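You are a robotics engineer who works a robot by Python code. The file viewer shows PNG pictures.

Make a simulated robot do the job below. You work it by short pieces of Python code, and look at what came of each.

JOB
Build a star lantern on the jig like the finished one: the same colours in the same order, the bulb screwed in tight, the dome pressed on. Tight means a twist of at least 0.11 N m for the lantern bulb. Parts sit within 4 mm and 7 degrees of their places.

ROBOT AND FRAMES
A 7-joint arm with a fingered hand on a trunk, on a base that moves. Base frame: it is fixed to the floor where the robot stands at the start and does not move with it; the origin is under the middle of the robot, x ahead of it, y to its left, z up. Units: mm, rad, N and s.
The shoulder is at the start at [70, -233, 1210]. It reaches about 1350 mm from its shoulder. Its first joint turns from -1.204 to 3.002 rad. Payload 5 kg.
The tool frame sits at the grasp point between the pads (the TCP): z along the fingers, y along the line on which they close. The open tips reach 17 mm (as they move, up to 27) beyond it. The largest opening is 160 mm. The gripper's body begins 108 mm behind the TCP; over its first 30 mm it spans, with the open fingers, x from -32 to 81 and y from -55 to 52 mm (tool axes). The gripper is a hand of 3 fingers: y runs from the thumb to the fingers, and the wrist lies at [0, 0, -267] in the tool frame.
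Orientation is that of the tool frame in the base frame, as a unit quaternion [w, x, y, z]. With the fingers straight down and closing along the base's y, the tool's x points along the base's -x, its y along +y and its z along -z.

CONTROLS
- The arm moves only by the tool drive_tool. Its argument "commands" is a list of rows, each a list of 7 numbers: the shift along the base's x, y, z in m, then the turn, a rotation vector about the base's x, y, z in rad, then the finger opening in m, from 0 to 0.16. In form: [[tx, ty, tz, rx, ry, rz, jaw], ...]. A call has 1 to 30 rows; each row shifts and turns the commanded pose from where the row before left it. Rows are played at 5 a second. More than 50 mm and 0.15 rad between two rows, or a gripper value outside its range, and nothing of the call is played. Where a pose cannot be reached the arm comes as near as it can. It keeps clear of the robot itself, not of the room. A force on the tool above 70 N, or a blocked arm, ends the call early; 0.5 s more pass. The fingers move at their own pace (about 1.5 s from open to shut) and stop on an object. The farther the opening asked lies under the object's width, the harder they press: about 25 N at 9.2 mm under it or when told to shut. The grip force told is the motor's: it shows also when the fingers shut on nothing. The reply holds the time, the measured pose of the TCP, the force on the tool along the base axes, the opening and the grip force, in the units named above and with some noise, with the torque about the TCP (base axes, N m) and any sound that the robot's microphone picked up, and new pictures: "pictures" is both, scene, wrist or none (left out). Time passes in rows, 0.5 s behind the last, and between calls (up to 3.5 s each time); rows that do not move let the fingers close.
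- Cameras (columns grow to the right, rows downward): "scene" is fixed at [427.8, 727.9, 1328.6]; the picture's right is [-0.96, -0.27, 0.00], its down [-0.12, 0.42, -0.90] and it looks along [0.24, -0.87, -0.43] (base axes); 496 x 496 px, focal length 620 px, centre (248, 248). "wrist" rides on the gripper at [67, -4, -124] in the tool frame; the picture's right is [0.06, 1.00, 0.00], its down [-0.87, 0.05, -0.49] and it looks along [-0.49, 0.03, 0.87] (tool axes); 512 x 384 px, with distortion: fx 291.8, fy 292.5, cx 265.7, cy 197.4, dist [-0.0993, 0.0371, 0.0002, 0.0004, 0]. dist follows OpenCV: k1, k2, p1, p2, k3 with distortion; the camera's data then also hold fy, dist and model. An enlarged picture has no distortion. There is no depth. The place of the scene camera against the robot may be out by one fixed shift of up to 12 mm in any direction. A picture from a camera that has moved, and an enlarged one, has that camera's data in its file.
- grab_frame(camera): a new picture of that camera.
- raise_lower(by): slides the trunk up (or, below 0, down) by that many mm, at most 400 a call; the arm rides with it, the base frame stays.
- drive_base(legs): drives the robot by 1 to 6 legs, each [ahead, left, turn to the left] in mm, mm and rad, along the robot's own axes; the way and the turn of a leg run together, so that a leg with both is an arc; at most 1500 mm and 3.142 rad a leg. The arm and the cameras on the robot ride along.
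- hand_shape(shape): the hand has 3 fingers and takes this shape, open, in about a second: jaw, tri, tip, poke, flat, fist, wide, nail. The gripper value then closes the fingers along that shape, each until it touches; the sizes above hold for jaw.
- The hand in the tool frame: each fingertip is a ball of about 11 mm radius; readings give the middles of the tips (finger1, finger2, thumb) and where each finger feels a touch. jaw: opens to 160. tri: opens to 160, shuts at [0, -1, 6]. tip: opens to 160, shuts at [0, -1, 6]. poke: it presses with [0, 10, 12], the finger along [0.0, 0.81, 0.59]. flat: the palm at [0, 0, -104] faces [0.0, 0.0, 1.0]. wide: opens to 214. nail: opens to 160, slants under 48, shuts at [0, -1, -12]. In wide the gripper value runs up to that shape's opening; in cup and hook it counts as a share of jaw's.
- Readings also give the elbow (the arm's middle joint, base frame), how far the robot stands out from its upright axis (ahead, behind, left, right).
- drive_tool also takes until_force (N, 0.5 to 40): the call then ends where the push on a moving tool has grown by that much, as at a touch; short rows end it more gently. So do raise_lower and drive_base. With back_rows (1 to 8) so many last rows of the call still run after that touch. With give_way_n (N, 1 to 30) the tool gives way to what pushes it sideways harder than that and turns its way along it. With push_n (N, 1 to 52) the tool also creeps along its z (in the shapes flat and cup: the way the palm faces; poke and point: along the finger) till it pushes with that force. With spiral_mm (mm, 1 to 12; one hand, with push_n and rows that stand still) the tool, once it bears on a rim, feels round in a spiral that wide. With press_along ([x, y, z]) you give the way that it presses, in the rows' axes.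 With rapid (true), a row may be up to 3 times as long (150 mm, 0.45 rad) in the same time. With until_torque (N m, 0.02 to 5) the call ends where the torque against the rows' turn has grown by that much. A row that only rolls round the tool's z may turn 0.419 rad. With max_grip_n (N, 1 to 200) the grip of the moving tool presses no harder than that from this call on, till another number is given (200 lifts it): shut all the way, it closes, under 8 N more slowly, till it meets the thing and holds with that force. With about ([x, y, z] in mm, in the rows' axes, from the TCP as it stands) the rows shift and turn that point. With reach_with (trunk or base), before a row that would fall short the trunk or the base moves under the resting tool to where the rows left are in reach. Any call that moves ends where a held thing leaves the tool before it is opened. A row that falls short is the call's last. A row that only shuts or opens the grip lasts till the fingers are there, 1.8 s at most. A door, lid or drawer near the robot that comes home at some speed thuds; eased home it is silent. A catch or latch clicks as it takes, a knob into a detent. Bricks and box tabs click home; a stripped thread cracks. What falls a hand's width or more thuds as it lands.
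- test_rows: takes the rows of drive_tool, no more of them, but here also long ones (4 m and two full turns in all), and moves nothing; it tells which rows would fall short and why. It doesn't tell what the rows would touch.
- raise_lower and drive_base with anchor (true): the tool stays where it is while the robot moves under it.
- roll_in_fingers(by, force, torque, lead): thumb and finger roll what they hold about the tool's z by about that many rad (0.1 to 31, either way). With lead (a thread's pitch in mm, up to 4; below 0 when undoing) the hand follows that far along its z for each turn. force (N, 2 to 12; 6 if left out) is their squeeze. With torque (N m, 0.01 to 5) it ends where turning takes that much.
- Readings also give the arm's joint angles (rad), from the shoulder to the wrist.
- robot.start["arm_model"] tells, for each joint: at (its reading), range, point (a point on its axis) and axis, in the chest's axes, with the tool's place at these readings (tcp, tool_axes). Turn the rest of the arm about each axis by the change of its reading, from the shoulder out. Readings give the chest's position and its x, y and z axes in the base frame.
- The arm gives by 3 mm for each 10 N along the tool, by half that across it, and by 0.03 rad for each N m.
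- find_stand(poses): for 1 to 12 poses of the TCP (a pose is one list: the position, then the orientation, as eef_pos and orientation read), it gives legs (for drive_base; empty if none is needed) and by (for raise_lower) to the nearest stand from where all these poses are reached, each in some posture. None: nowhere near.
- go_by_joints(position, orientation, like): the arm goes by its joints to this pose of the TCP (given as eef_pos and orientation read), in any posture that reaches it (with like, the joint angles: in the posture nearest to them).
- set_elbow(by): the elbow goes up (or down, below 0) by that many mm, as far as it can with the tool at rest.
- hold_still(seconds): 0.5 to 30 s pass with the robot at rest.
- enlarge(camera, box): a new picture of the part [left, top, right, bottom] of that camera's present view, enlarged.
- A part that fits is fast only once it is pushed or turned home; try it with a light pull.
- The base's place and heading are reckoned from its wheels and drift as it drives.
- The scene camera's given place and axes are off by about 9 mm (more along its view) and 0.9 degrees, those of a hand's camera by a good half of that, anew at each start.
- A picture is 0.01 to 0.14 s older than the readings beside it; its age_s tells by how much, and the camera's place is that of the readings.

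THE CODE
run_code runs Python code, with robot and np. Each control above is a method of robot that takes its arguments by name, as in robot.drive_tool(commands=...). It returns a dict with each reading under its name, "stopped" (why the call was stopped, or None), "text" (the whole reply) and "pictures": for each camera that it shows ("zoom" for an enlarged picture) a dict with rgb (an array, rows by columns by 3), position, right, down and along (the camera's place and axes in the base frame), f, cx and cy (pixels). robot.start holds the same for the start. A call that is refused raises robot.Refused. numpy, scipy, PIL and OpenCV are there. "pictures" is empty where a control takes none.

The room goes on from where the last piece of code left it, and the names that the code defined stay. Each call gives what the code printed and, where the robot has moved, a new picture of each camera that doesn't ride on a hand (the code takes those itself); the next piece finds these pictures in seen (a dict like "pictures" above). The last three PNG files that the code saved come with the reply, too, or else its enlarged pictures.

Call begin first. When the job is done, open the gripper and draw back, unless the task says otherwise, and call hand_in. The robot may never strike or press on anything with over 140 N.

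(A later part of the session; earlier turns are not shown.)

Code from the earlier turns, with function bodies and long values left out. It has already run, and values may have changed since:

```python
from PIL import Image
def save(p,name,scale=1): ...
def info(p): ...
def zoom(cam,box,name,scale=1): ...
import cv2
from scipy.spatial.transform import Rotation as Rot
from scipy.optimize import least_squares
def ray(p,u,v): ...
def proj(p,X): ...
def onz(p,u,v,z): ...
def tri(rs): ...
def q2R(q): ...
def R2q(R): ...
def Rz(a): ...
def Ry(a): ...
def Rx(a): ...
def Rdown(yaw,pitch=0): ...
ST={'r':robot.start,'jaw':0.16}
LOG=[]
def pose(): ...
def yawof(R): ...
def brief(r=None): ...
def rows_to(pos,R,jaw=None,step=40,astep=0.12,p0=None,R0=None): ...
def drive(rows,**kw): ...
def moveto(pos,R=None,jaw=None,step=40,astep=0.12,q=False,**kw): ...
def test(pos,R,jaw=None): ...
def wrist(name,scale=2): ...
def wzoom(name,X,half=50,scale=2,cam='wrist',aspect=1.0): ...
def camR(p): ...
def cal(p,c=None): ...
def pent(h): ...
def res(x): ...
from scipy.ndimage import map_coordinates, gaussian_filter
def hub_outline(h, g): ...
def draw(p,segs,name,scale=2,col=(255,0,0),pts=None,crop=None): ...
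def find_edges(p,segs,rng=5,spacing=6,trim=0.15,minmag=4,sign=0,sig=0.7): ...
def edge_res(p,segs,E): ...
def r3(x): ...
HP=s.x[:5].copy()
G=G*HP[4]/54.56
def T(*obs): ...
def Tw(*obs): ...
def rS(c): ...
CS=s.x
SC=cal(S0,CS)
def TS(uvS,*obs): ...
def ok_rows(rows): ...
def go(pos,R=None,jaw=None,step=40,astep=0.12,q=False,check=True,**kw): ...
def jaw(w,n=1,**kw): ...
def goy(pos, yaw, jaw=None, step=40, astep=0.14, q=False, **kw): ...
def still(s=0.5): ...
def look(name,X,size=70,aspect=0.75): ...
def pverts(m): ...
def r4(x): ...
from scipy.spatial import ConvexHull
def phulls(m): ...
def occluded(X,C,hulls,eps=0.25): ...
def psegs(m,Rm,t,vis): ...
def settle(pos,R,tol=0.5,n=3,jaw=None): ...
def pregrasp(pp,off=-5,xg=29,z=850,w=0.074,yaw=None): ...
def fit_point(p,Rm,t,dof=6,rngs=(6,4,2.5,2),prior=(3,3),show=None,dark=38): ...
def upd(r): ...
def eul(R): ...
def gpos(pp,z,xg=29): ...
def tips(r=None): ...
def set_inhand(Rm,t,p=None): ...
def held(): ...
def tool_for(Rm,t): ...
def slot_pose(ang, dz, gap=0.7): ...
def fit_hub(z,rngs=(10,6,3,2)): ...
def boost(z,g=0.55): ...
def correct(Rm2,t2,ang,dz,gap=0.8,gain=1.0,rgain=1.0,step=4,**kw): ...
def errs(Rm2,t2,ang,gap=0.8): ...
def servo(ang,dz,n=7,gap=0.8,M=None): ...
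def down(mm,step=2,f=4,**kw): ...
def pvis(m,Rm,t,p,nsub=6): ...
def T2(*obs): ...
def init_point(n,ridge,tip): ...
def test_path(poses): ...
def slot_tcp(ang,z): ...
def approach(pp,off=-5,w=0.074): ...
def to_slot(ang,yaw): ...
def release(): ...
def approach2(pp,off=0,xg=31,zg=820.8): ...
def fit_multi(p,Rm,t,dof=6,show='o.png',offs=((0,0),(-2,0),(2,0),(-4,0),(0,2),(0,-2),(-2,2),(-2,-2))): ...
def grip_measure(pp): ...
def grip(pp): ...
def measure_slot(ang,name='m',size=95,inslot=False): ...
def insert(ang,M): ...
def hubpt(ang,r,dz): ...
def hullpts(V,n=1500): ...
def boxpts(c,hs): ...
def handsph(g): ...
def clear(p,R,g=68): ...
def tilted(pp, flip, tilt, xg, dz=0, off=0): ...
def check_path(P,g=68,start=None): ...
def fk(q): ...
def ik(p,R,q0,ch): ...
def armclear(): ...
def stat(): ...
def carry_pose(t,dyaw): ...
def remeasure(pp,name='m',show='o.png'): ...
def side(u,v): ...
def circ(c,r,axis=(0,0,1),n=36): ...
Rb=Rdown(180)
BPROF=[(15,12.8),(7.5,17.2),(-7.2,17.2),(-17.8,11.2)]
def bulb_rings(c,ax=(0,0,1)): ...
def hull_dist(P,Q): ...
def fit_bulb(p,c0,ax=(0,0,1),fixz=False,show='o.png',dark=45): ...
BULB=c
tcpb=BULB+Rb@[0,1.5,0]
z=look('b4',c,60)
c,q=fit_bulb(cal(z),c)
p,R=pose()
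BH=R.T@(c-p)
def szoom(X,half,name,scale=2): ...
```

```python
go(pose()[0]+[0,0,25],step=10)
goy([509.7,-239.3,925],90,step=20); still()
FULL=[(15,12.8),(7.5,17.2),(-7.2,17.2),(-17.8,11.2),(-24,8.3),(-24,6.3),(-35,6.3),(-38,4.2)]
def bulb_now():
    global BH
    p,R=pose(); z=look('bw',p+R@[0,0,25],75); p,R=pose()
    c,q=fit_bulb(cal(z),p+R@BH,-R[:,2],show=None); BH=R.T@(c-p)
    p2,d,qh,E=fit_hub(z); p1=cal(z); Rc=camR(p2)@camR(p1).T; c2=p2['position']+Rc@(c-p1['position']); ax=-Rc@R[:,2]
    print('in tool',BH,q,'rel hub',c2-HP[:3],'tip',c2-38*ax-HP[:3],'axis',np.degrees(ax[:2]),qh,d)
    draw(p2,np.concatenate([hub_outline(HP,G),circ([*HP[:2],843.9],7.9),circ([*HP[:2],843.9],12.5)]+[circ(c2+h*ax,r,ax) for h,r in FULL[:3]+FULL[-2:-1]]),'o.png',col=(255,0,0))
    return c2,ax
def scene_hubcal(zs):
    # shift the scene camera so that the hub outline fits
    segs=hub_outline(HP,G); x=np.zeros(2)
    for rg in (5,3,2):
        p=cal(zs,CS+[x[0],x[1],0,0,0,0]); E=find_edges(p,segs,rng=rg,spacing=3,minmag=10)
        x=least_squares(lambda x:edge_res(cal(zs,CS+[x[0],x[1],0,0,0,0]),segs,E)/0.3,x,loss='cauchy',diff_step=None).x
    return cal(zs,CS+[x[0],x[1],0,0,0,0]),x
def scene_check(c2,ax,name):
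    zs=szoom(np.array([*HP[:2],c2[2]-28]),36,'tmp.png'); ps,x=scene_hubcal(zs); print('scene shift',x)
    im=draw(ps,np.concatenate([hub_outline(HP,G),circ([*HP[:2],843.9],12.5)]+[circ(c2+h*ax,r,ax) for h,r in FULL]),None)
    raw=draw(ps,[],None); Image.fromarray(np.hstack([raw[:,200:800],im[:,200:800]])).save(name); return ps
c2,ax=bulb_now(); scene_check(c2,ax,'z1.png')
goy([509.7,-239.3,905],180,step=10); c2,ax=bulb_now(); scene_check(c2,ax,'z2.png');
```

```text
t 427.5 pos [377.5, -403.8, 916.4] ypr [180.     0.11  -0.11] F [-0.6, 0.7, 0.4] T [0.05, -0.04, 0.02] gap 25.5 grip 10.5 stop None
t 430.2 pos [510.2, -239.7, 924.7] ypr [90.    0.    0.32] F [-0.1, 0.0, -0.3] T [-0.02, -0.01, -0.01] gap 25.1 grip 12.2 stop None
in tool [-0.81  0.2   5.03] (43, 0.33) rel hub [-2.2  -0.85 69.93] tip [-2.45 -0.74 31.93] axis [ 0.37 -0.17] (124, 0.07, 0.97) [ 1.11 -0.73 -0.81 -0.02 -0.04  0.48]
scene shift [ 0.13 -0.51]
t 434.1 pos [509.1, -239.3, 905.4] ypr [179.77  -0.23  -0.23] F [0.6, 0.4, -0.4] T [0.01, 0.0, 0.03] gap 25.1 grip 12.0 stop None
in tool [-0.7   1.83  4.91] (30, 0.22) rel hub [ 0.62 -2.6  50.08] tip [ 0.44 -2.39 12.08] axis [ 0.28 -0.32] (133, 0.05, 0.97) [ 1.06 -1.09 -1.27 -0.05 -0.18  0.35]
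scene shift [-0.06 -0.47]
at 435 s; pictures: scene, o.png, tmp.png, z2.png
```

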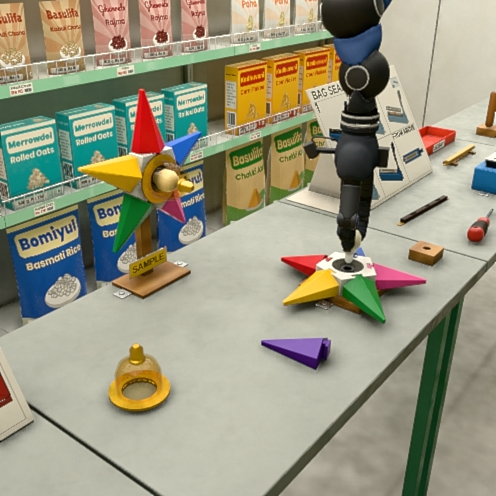

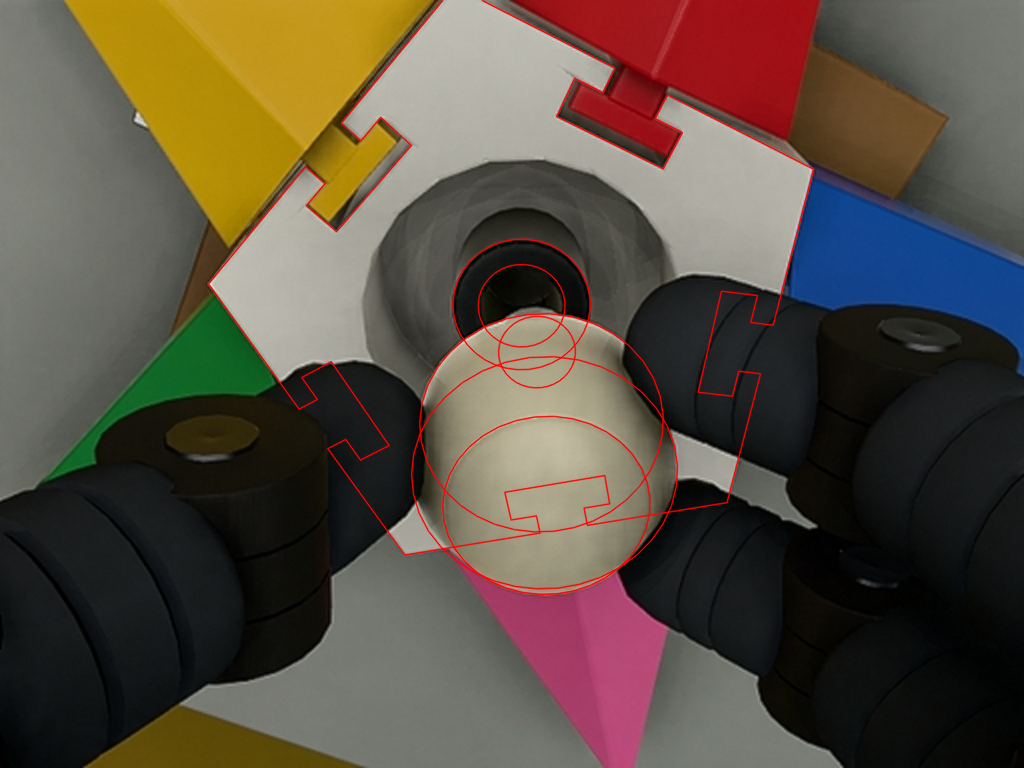

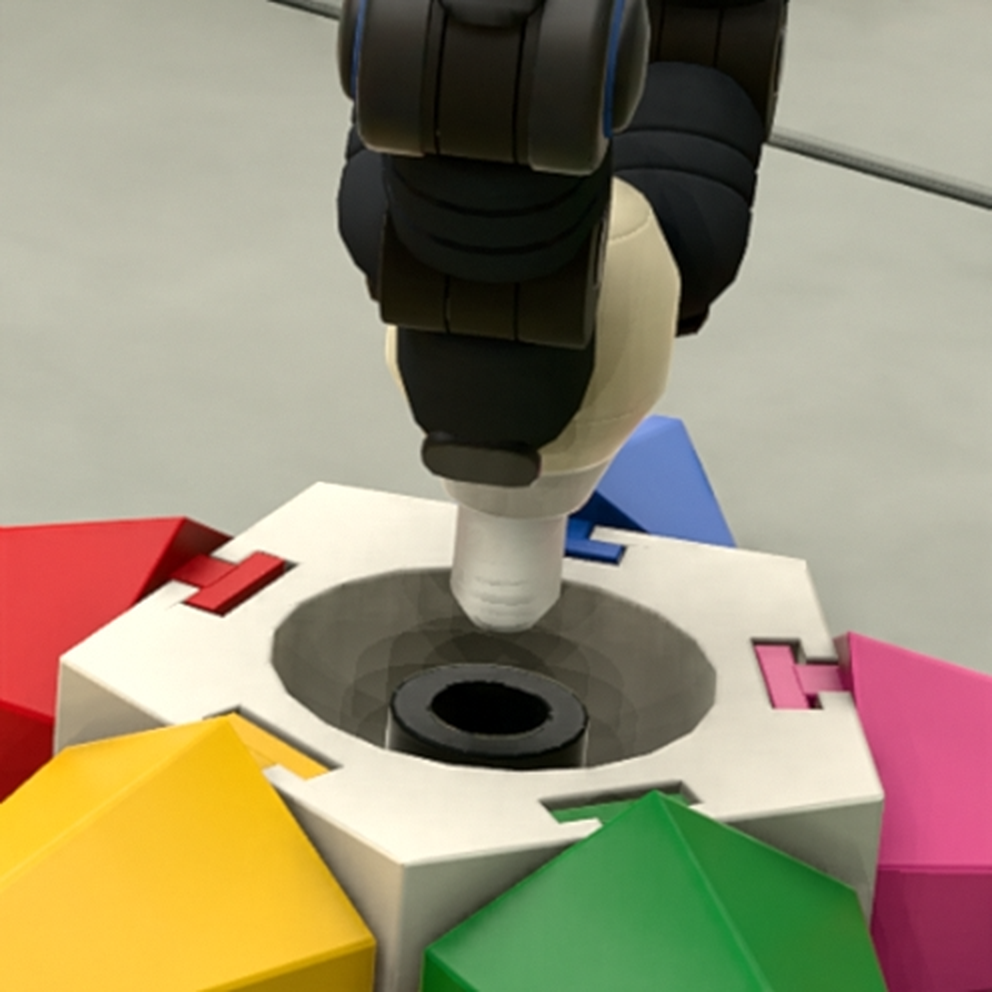

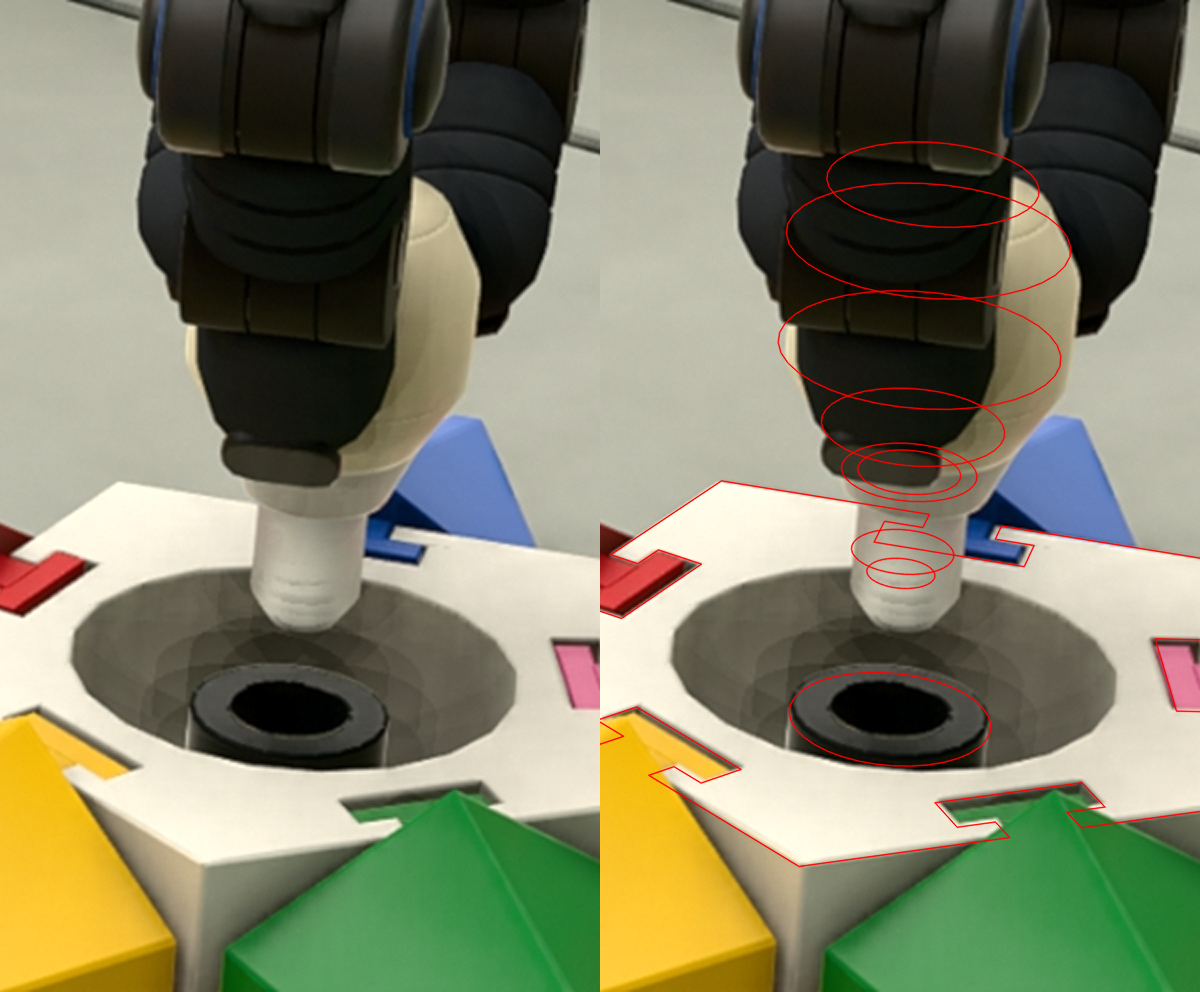

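View /workdir/runs/start0/z1.png

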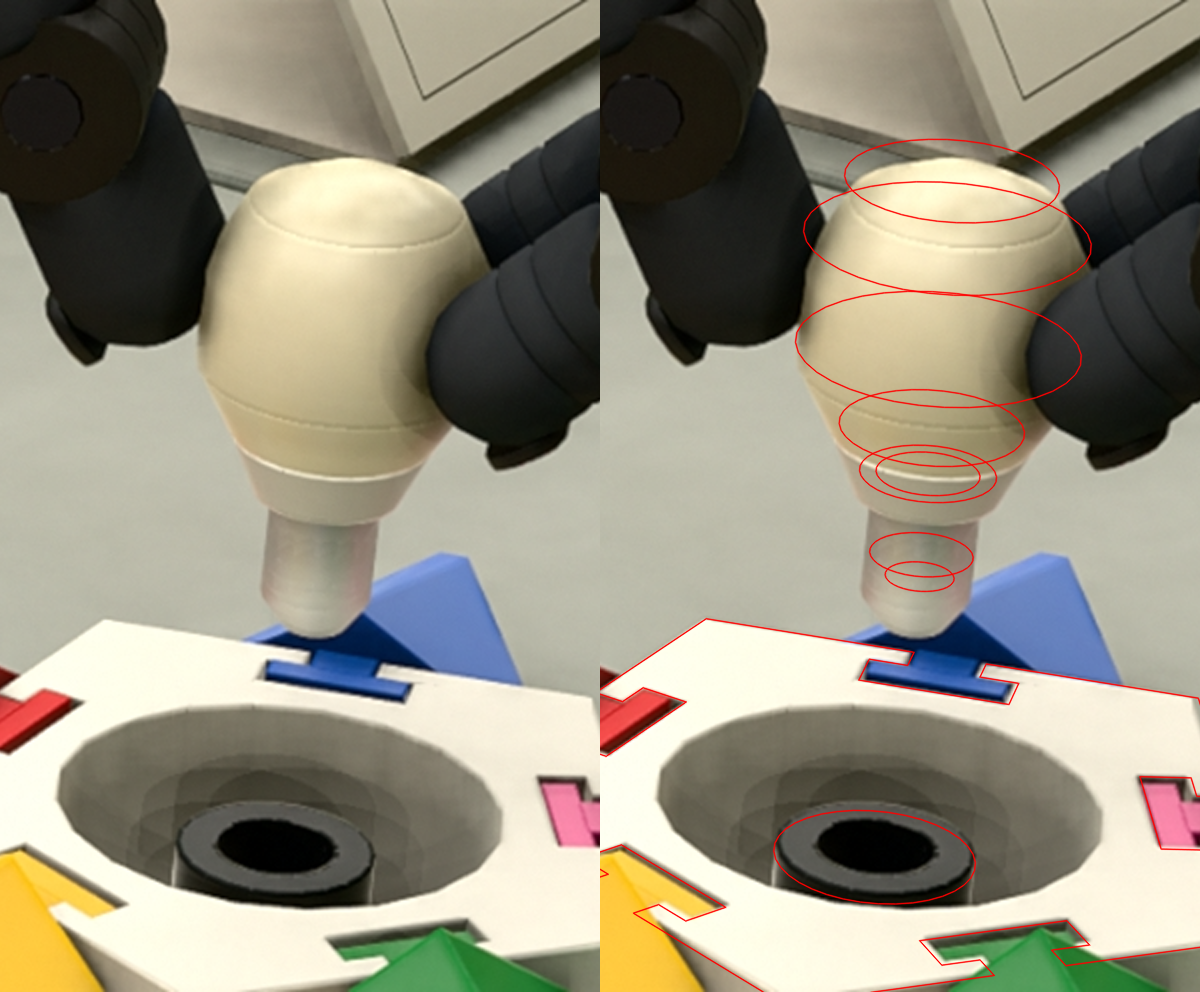

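```python
BPROF=[(h*1.02,r*1.02) for h,r in BPROF]; FULL=BPROF+[(-24.5,8.5),(-24.5,6.9),(-37,6.9),(-41.5,4.0)]
AXT=np.array([0,0.02,-1.]); AXT/=np.linalg.norm(AXT); BH=BH+[-1.1,0,2.3]
def bulb_now():
    global BH
    p,R=pose(); z=look('bw',p+R@[0,0,25],75); p,R=pose()
    c,q=fit_bulb(cal(z),p+R@BH,R@AXT,show=None); BH=R.T@(c-p)
    p2,d,qh,E=fit_hub(z); p1=cal(z); Rc=camR(p2)@camR(p1).T; c2=p2['position']+Rc@(c-p1['position']); ax=Rc@R@AXT
    print('in tool',BH,q,'rel hub',c2-HP[:3],'tip',c2-41.5*ax-HP[:3],'axis',np.degrees(ax[:2]),qh)
    draw(p2,np.concatenate([hub_outline(HP,G),circ([*HP[:2],844.5],7.9),circ([*HP[:2],844.5],12.5)]+[circ(c2+h*ax,r,ax) for h,r in FULL[:3]+FULL[-2:-1]]),'o.png',col=(255,0,0))
    return c2,ax
for i in range(6):
    c2,ax=bulb_now(); tip=c2-41.5*ax; e=np.array([*HP[:2],848.5])-tip
    if np.abs(e[:2]).max()<0.5 and abs(e[2])<1.5 and np.degrees(np.abs(ax[:2]).max())<0.6: break
    rv=np.cross(ax,[0,0,1])*0.8; dR=Rot.from_rotvec(rv).as_matrix(); p,R=pose(); tp=p+R@(BH-41.5*AXT)
    pn=tp+e*[0.8,0.8,1]+dR@(p-tp); drive(rows_to(pn,dR@R,step=3)+[[0]*6+[0.0]])
scene_check(c2,ax,'z1.png'); brief()
```

```text
in tool [-1.93  2.02  7.42] (30, 0.15) rel hub [-0.82 -2.78 47.53] tip [-1.01 -1.71  6.05] axis [ 0.26 -1.48] (135, 0.05, 0.99)
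in tool [-3.09  0.79  6.62] (25, 0.06) rel hub [-0.41 -0.64 38.55] tip [-0.4  -0.53 -2.95] axis [-0.02 -0.16] (140, 0.05, 1.0)
in tool [-0.89  1.84  5.84] (25, 0.05) rel hub [ 0.09 -0.11 39.3 ] tip [-0.02 -0.3  -2.2 ] axis [0.15 0.27] (138, 0.05, 1.0)
scene shift [-0.16 -0.47]
t 437.4 pos [511.0, -237.3, 896.4] ypr [179.66  -0.11   1.26] F [0.6, -0.2, 0.3] T [0.03, 0.0, 0.0] gap 25.1 grip 11.7 stop None
at 437 s; pictures: scene, o.png, tmp.png, z1.png
```

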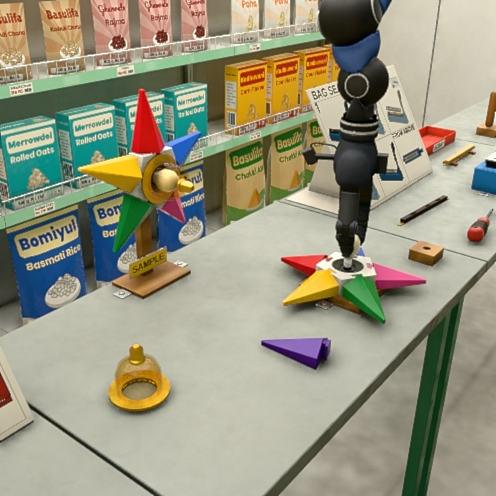

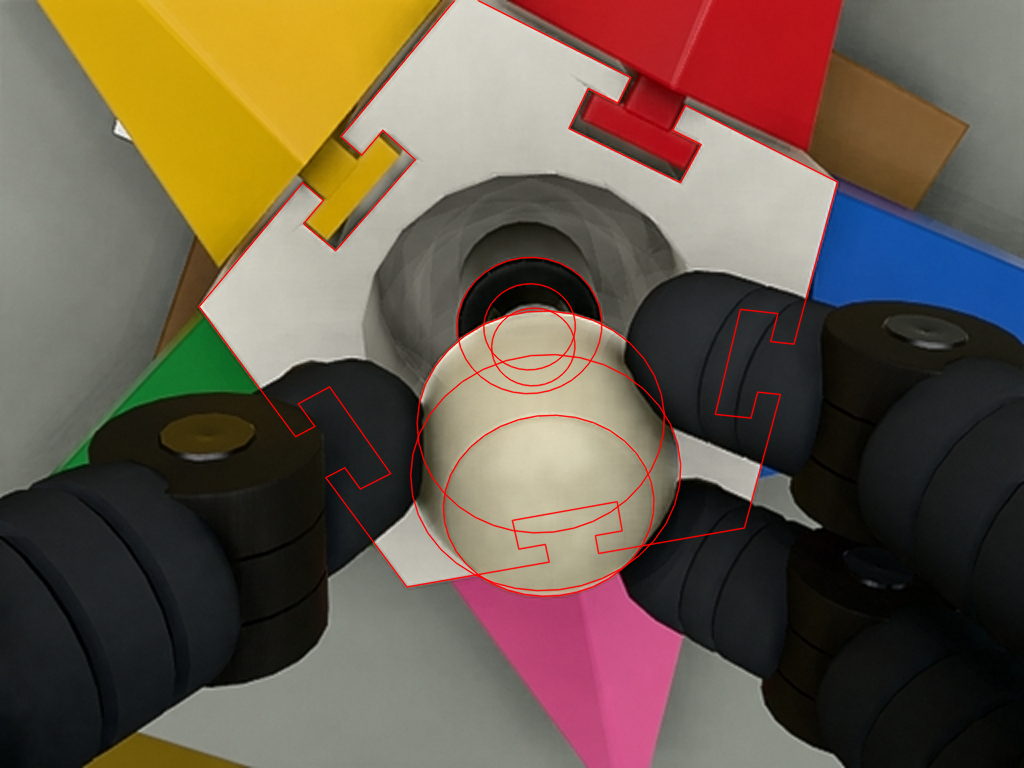

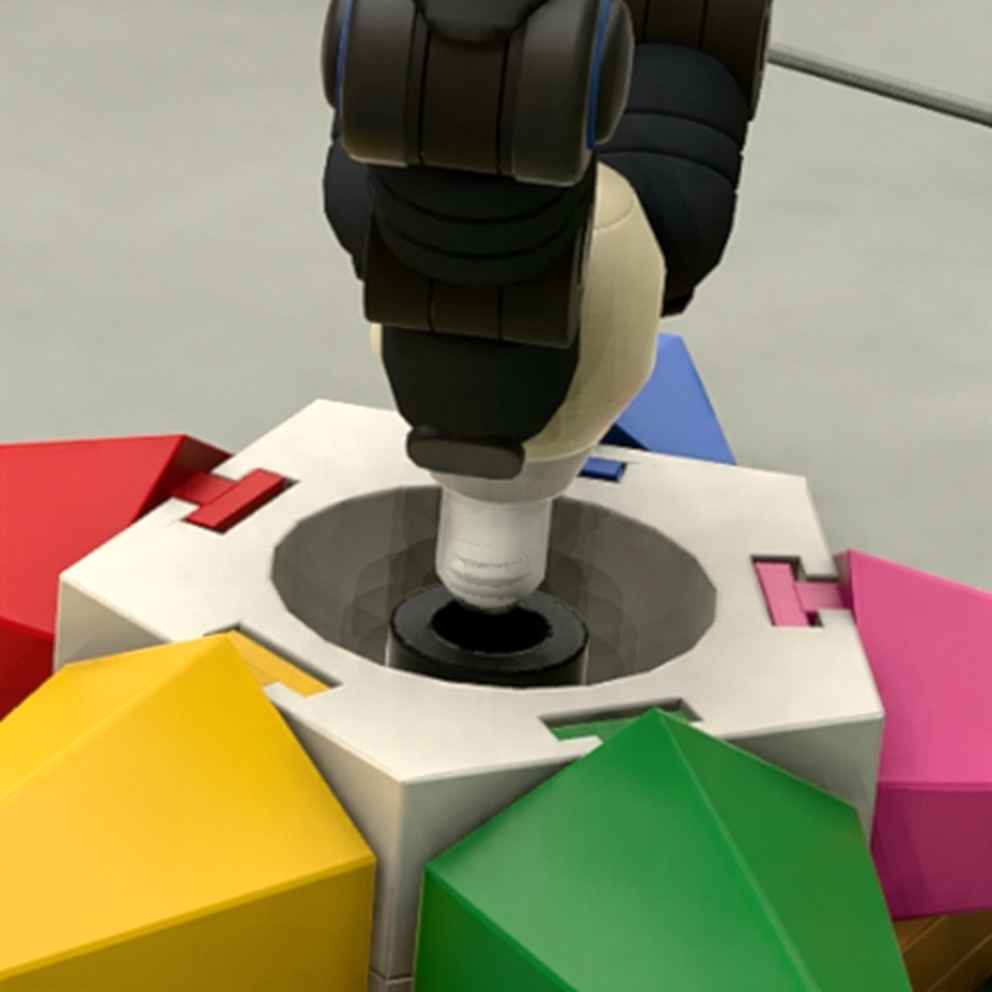

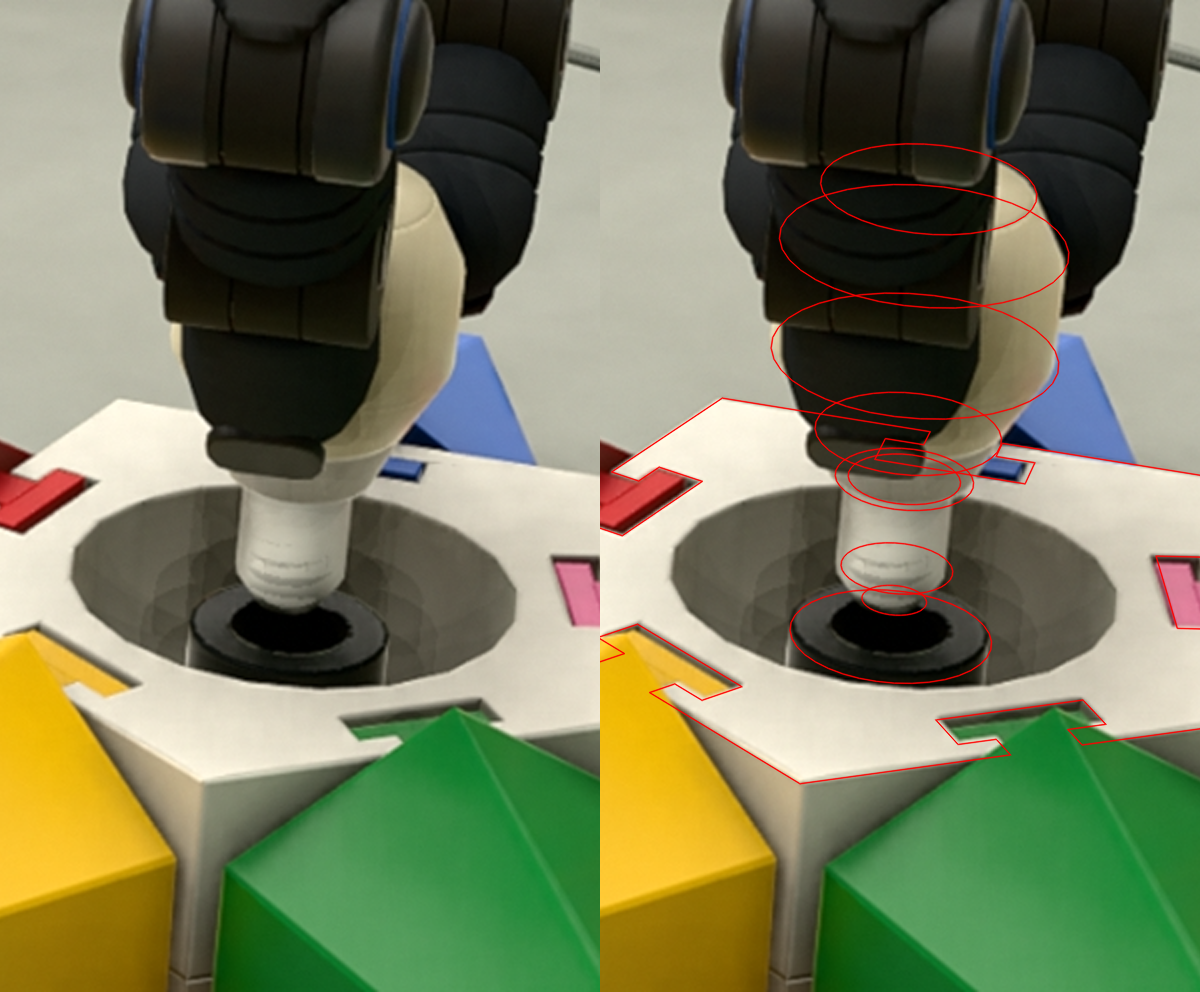

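```python
r=down(24,step=1.2,f=3); r=still(); tips(); print(r['mean force'],r['text'].split('\n')[-1])
c2,ax=bulb_now(); scene_check(c2,ax,'z1.png'); print(LOG[-3])
```

```text
t 440.4 pos [510.8, -238.0, 884.0] ypr [179.66  -0.11   1.26] F [-0.2, 1.2, 1.7] T [0.03, 0.01, 0.01] gap 25.1 grip 11.7 stop stopped in row 12: the force on the tool changed by as much as was asked; the commanded pose now lies on the row's line, as far along as the tool got
gap 25.1 grip 11.9 tips [[15.2, 21.8, 6.4], [-14.6, 23.1, 7.2], [0.3, -24.9, 4.2]] touch [[10.0, 14.1, 6.5], [-11.3, 15.6, 7.5], [-2.1, -16.4, 5.0]] F [0.0, 0.9, 1.1] T [0.02, 0.02, 0.04] pos [510.8, -238.0, 884.0]
[0.68, 0.78, 0.93] chest axes: [[1.0, 0.0, -0.0039], [0.0, 1.0, 0.0042], [0.0039, -0.0042, 1.0]]
in tool [-5.13 -0.32  8.99] (24, 0.85) rel hub [-3.89  2.09 23.15] tip [ -4.04   1.98 -18.35] axis [0.21 0.16] (155, 0.08, 1.0)
scene shift [ 0.12 -0.03]
t: 440.4
eef_pos: [510.8, -238.0, 884.0]
orientation: [0.011, 1.0, -0.003, -0.001]
force: [-0.2, 1.2, 1.7]
torque: [0.03, 0.01, 0.01]
finger_gap: 25.1
grip_force: 11.7
shape: jaw
fingertips: [[15.2, 21.8, 6.4], [-14.6, 23.1, 7.2], [0.3, -24.9, 4.2]]
touch: [[10.5, 13.9, 6.3], [-10.8, 15.8, 6.9], [-2.1, -16.0, 5.2]]
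joint angles: [1.555, 0.812, -2.059, 2.262, -1.204, -0.326, -1.74]
elbow: [481.2, -621.0, 1408.1]
joints allow a turn about the tool's z of: [4.712, -1.222]
trunk travel left (down, up): [-823.0, 117.0]
robot x, y, heading: [-0.5, 2.0, -0.0]
stands out: [610.0, 280.0, 280.0, 718.0]
chest position: [5.6, -5.2, 1434.5]
chest axes: [[1.0, 0.0, -0.0039], [0.0, 1.0, 0.0042], [0.0039, -0.0042, 1.0]]
stopped in row 12: the force on the tool changed by as much as was asked; the commanded pose now lies on the row's line, as far along as the tool got
at 441 s; pictures: scene, o.png, tmp.png, z1.png
```

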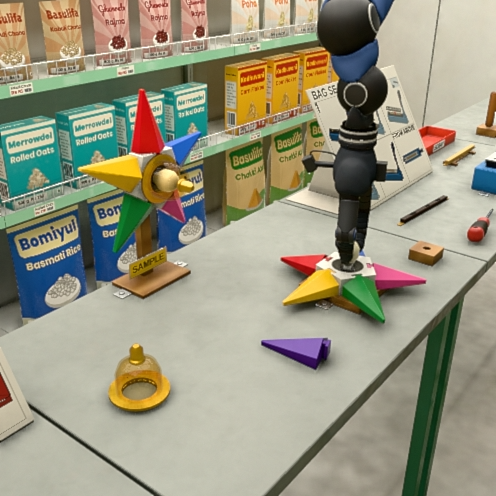

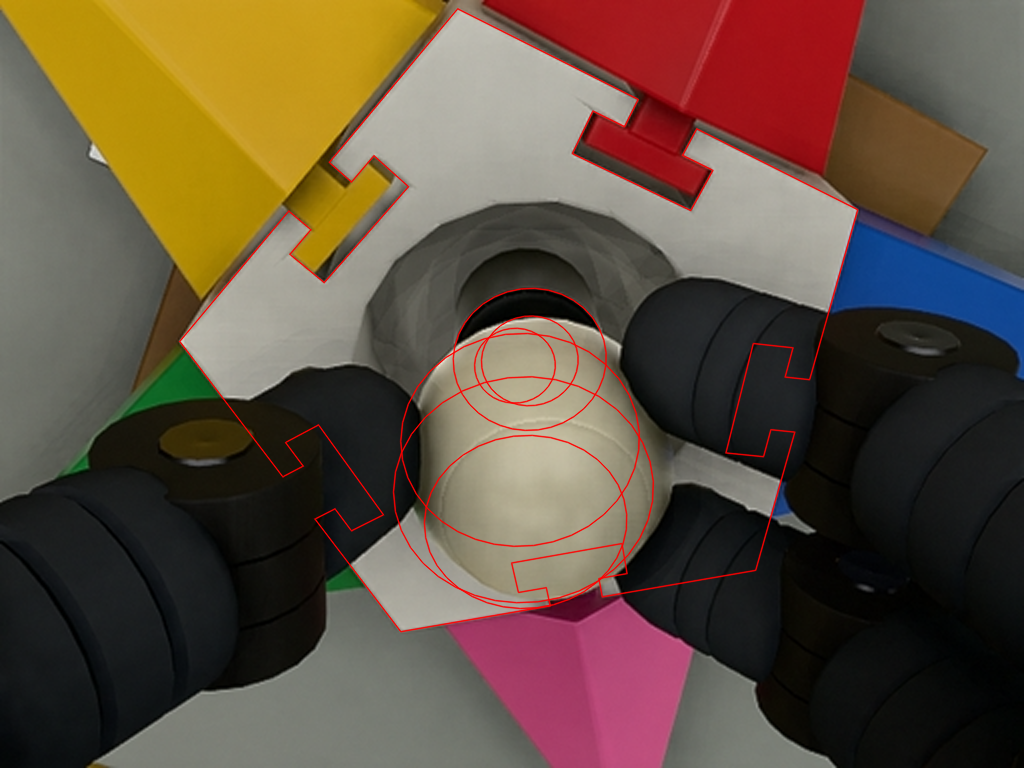

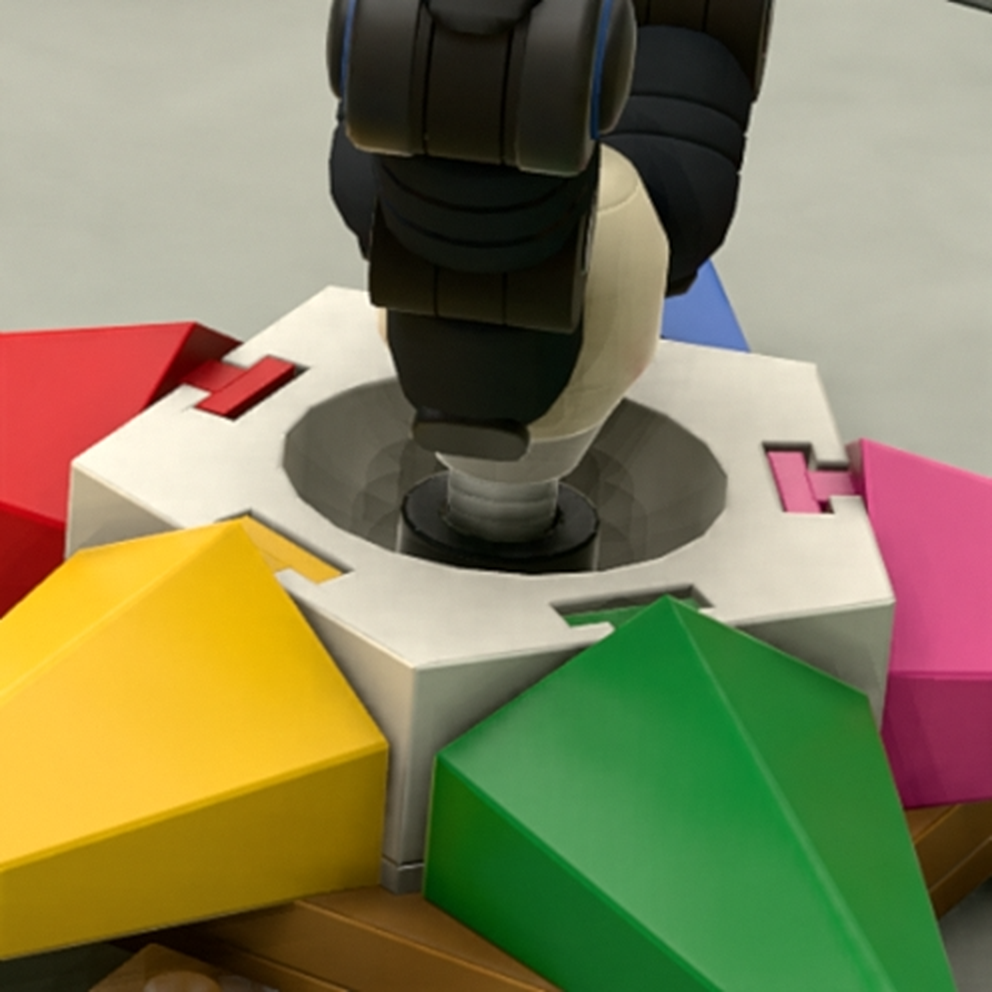

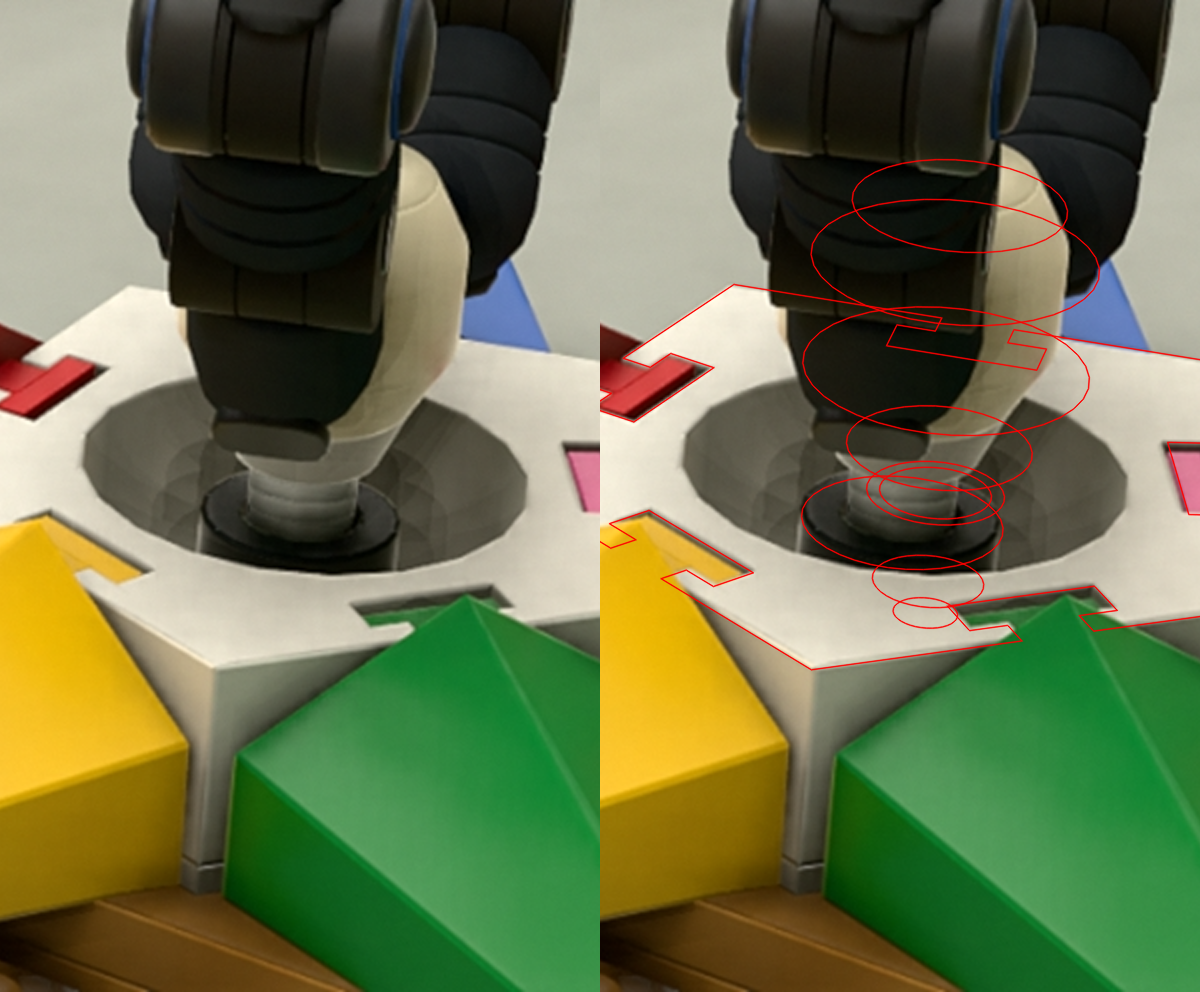

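```python
BH=np.array([-0.9,1.5,6.0])
def turn(ang,tq=0.1,push=3,st=0.12):
    n=int(np.ceil(abs(ang)/st)); p,R=pose(); kw=dict(until_torque=tq,about=[float(x) for x in R@BH])
    if push: kw['push_n']=push
    y0=yawof(R)[0]
    r=drive([[0,0,0,0,0,-ang/n,ST['jaw']]]*n,**kw); stop=r['stopped']
    y1=yawof(pose()[1])[0]; dy=(y1-y0+np.degrees(ang)+180)%360-180-np.degrees(ang); ST['yaw']+=dy
    TT=[r['torque'][2]]+[still()['torque'][2] for _ in range(2)]
    print('turned',round(dy,1),'yaw',round(ST['yaw']),'pos',ST['r']['eef_pos'],'F',ST['r']['mean force'],'Tz',TT,'grip',ST['r']['grip_force'],'stop',stop)
    return stop
for i in range(3):
    s_=turn(1.45,tq=0.09)
    if s_: break
print(LOG[-3]); tips()
szoom(np.array([*HP[:2],860]),36,'z1.png');
```

```text
turned -82.7 yaw 97 pos [510.9, -238.9, 882.6] F [-1.42, -3.32, 4.32] Tz [0.0, 0.03, 0.04] grip 12.3 stop None
turned -83.4 yaw 14 pos [508.7, -240.3, 883.8] F [-1.98, -3.32, 2.4] Tz [0.02, 0.04, 0.01] grip 11.9 stop None
turned -82.8 yaw -69 pos [508.3, -238.0, 882.1] F [-3.18, 0.61, 2.16] Tz [-0.03, -0.01, 0.02] grip 11.8 stop None
t: 452.5
eef_pos: [508.3, -238.0, 882.0]
orientation: [0.002, 0.569, 0.822, 0.008]
force: [-4.1, 0.6, 1.7]
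torque: [0.0, 0.05, -0.03]
finger_gap: 24.1
grip_force: 12.0
shape: jaw
fingertips: [[15.2, 21.8, 6.4], [-14.7, 23.1, 5.8], [-0.6, -25.5, 5.5]]
touch: [[9.3, 14.0, 6.2], [-11.8, 16.2, 5.4], [-1.1, -15.1, 4.9]]
joint angles: [1.321, 0.897, -1.759, 2.265, -1.358, -0.379, 2.552]
elbow: [437.1, -650.4, 1333.1]
joints allow a turn about the tool's z of: [0.349, -5.585]
trunk travel left (down, up): [-823.0, 117.0]
robot x, y, heading: [-0.5, 2.0, -0.0]
stands out: [609.0, 280.0, 280.0, 741.0]
chest position: [5.1, -6.8, 1432.1]
chest axes: [[1.0, -0.0001, -0.0033], [0.0001, 1.0, 0.0044], [0.0033, -0.0044, 1.0]]
gap 24.1 grip 11.8 tips [[15.2, 21.8, 6.4], [-14.7, 23.1, 5.8], [-0.6, -25.5, 5.5]] touch [[10.5, 14.1, 5.8], [-11.2, 16.3, 6.4], [-1.3, -16.7, 5.0]] F [-3.9, -0.2, 2.2] T [0.0, 0.08, 0.02] pos [508.3, -238.0, 882.1]
at 454 s; pictures: scene, z1.png
```

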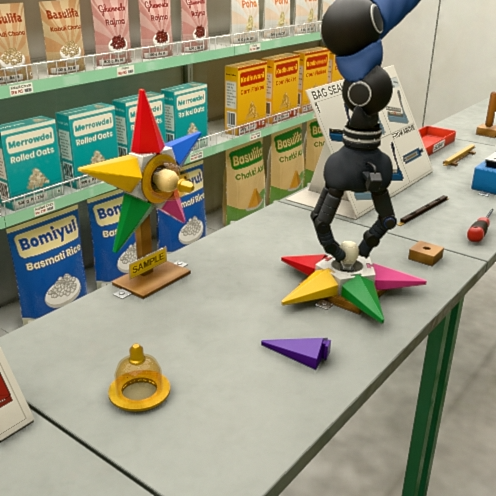

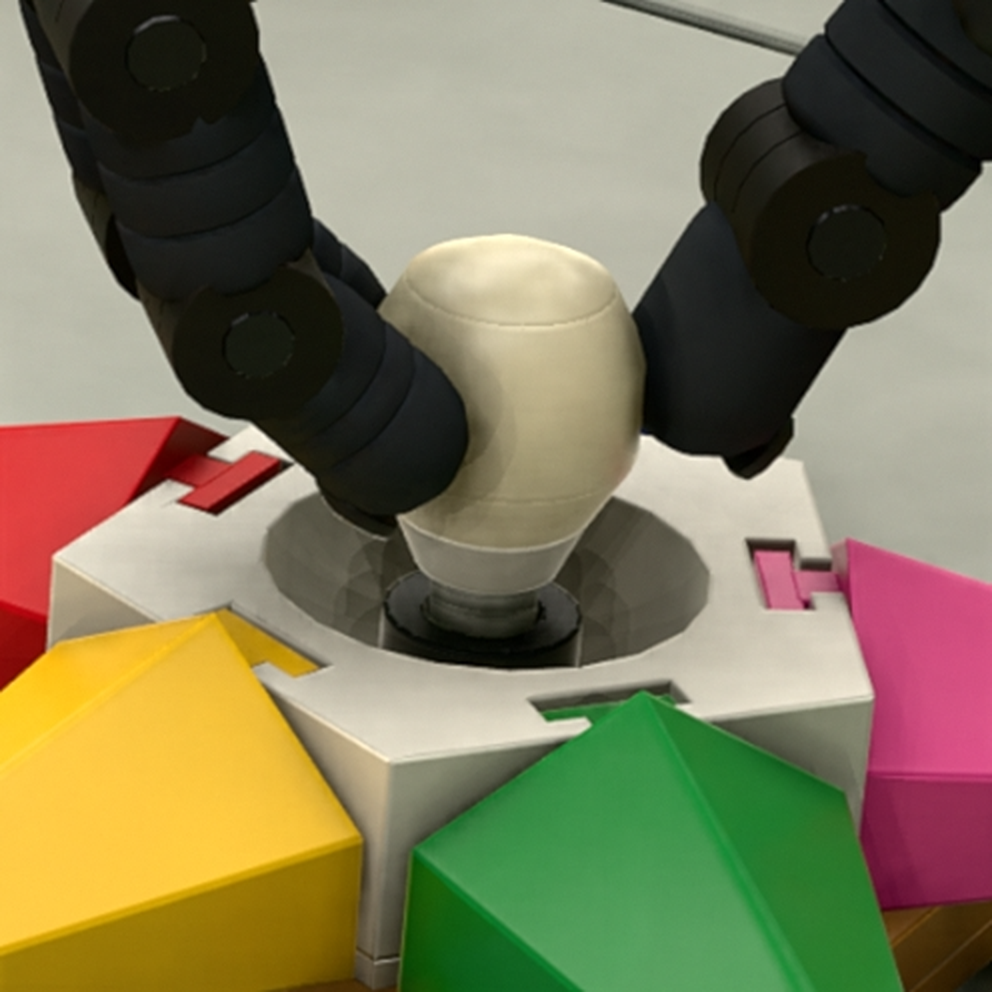

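```python
def tcp_rel_hub(size=85):
    z=look('bw',HP[:3]+[0,0,5],size); p2,d,qh,E=fit_hub(z); p1=cal(z); Rc=camR(p2)@camR(p1).T; p,R=pose()
    assert qh[0]>40 and qh[1]<0.3,qh
    return p2['position']+Rc@(p-p1['position'])-HP[:3]
def center_on_hub(z,off=(0,-1.0),tol=0.6,n=5):
    for i in range(n):
        rel=tcp_rel_hub(); p,R=pose(); e=np.array([*((R@[*off,0])[:2]-rel[:2]),z-p[2]]); print('   off',-e)
        if np.abs(e[:2]).max()<tol and abs(e[2])<1.2: break
        if i<n-1: drive([list(e*0.8/1000)+[0,0,0,ST['jaw']],[0]*6+[ST['jaw']]])
def regrip(z,yaw=215,F=12):
    jaw(0.046,2)
    goy([509.7,-239.3,z+0.5],yaw,q=True)
    center_on_hub(z,off=(0.6,-1.0))
    jaw(0.036,1); jaw(0.0,4,max_grip_n=4); jaw(0.0,2,max_grip_n=F); tips(); print(ST['r']['mean force'])
regrip(882)
for i in range(4):
    s_=turn(1.24,tq=0.09)
    if s_: break
szoom(np.array([*HP[:2],860]),36,'z1.png');
```

```text
off [-0.71 -1.03 -0.3 ]
   off [-1.6   0.49 -0.1 ]
   off [ 0.25  0.44 -0.6 ]
gap 26.7 grip 9.3 tips [[14.7, 22.3, 6.3], [-14.9, 23.3, 5.7], [-0.4, -24.9, 5.7]] touch [[8.5, 15.5, 6.0], [-10.2, 16.3, 5.9], [-0.5, -16.2, 5.1]] F [-0.4, 1.4, -0.6] T [0.01, -0.01, 0.02] pos [509.1, -238.4, 881.2]
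[-0.57, 0.25, -0.52]
turned -71.1 yaw 144 pos [511.3, -238.6, 880.6] F [-2.05, -0.44, 1.4] Tz [0.03, 0.01, -0.02] grip 11.9 stop None
turned -71.3 yaw 73 pos [510.6, -242.1, 878.5] F [-1.45, -0.05, 4.36] Tz [0.04, 0.0, -0.01] grip 12.7 stop None
turned -70.9 yaw 2 pos [508.7, -240.3, 878.8] F [-3.0, 0.3, 1.78] Tz [0.02, 0.02, -0.02] grip 11.7 stop None
turned -71.5 yaw -70 pos [507.2, -238.6, 878.0] F [-2.43, 1.44, 2.34] Tz [0.04, 0.03, 0.02] grip 11.9 stop None
at 483 s; pictures: scene, bw.png, z1.png
```

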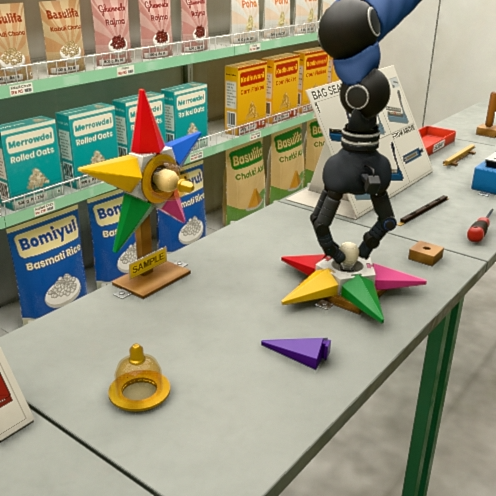

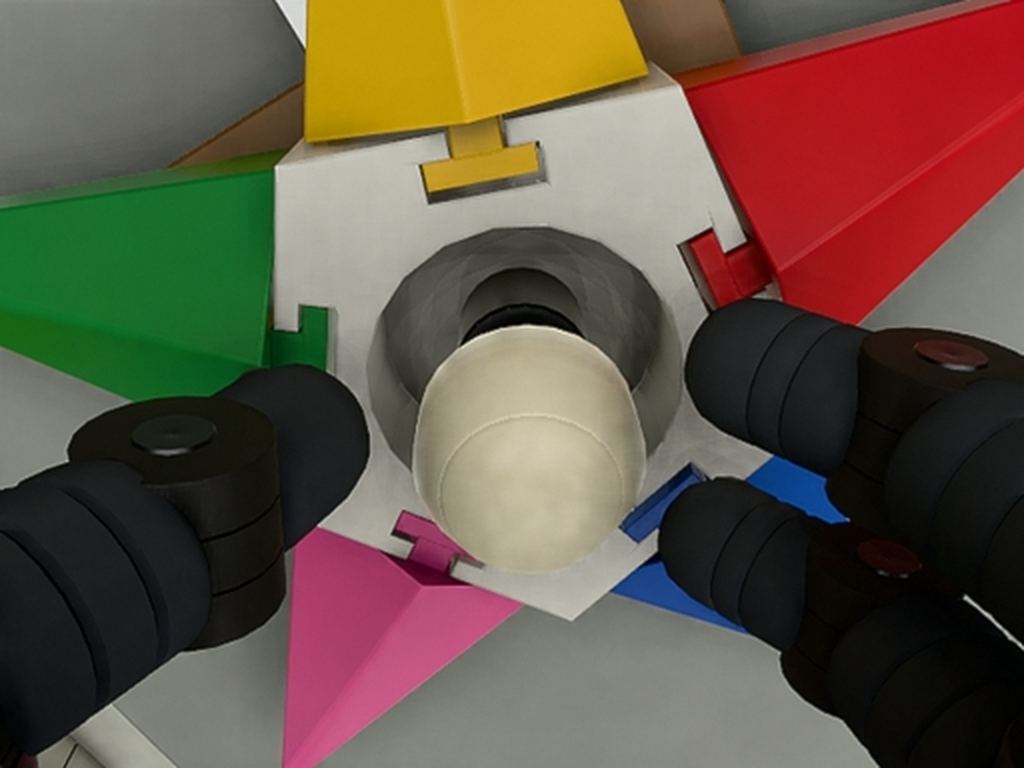

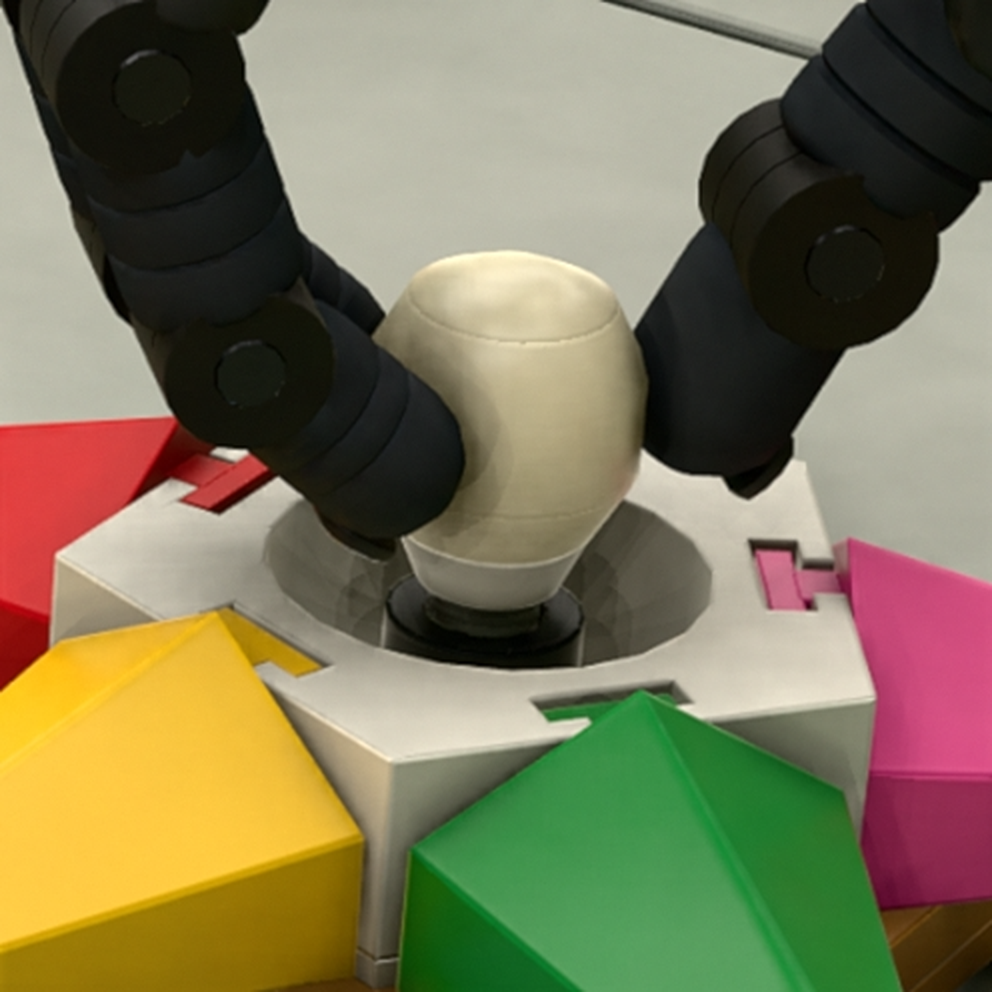

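```python
regrip(878)
for i in range(4):
    s_=turn(1.24,tq=0.08,st=0.07)
    if s_: break
szoom(np.array([*HP[:2],860]),36,'z1.png');
```

```text
off [-1.85 -2.06  0.6 ]
   off [ 0.5   0.48 -1.3 ]
   off [1.26 0.2  0.1 ]
   off [-0.51 -1.53  0.3 ]
   off [-0.62  0.38 -0.8 ]
gap 26.0 grip 9.8 tips [[14.5, 23.0, 5.6], [-15.0, 22.7, 6.7], [0.3, -25.7, 4.8]] touch [[12.1, 15.0, 6.0], [-9.4, 16.7, 6.3], [1.1, -15.8, 5.2]] F [0.6, -0.5, 0.7] T [-0.01, -0.02, 0.01] pos [509.1, -238.5, 876.7]
[-0.15, 0.24, 0.08]
turned -70.9 yaw 144 pos [510.1, -237.7, 876.2] F [-0.28, -0.94, 1.57] Tz [0.02, 0.01, 0.0] grip 11.1 stop None
turned -71.2 yaw 73 pos [509.9, -240.5, 875.5] F [0.9, -0.28, 4.29] Tz [0.04, 0.03, 0.01] grip 12.0 stop None
turned -70.8 yaw 2 pos [508.4, -241.1, 873.8] F [1.56, -2.85, 1.81] Tz [0.0, 0.03, 0.01] grip 12.3 stop None
turned -71.0 yaw -69 pos [506.3, -238.4, 874.2] F [-0.46, -3.13, 3.93] Tz [0.02, 0.0, 0.01] grip 12.0 stop None
at 520 s; pictures: scene, bw.png, z1.png
```

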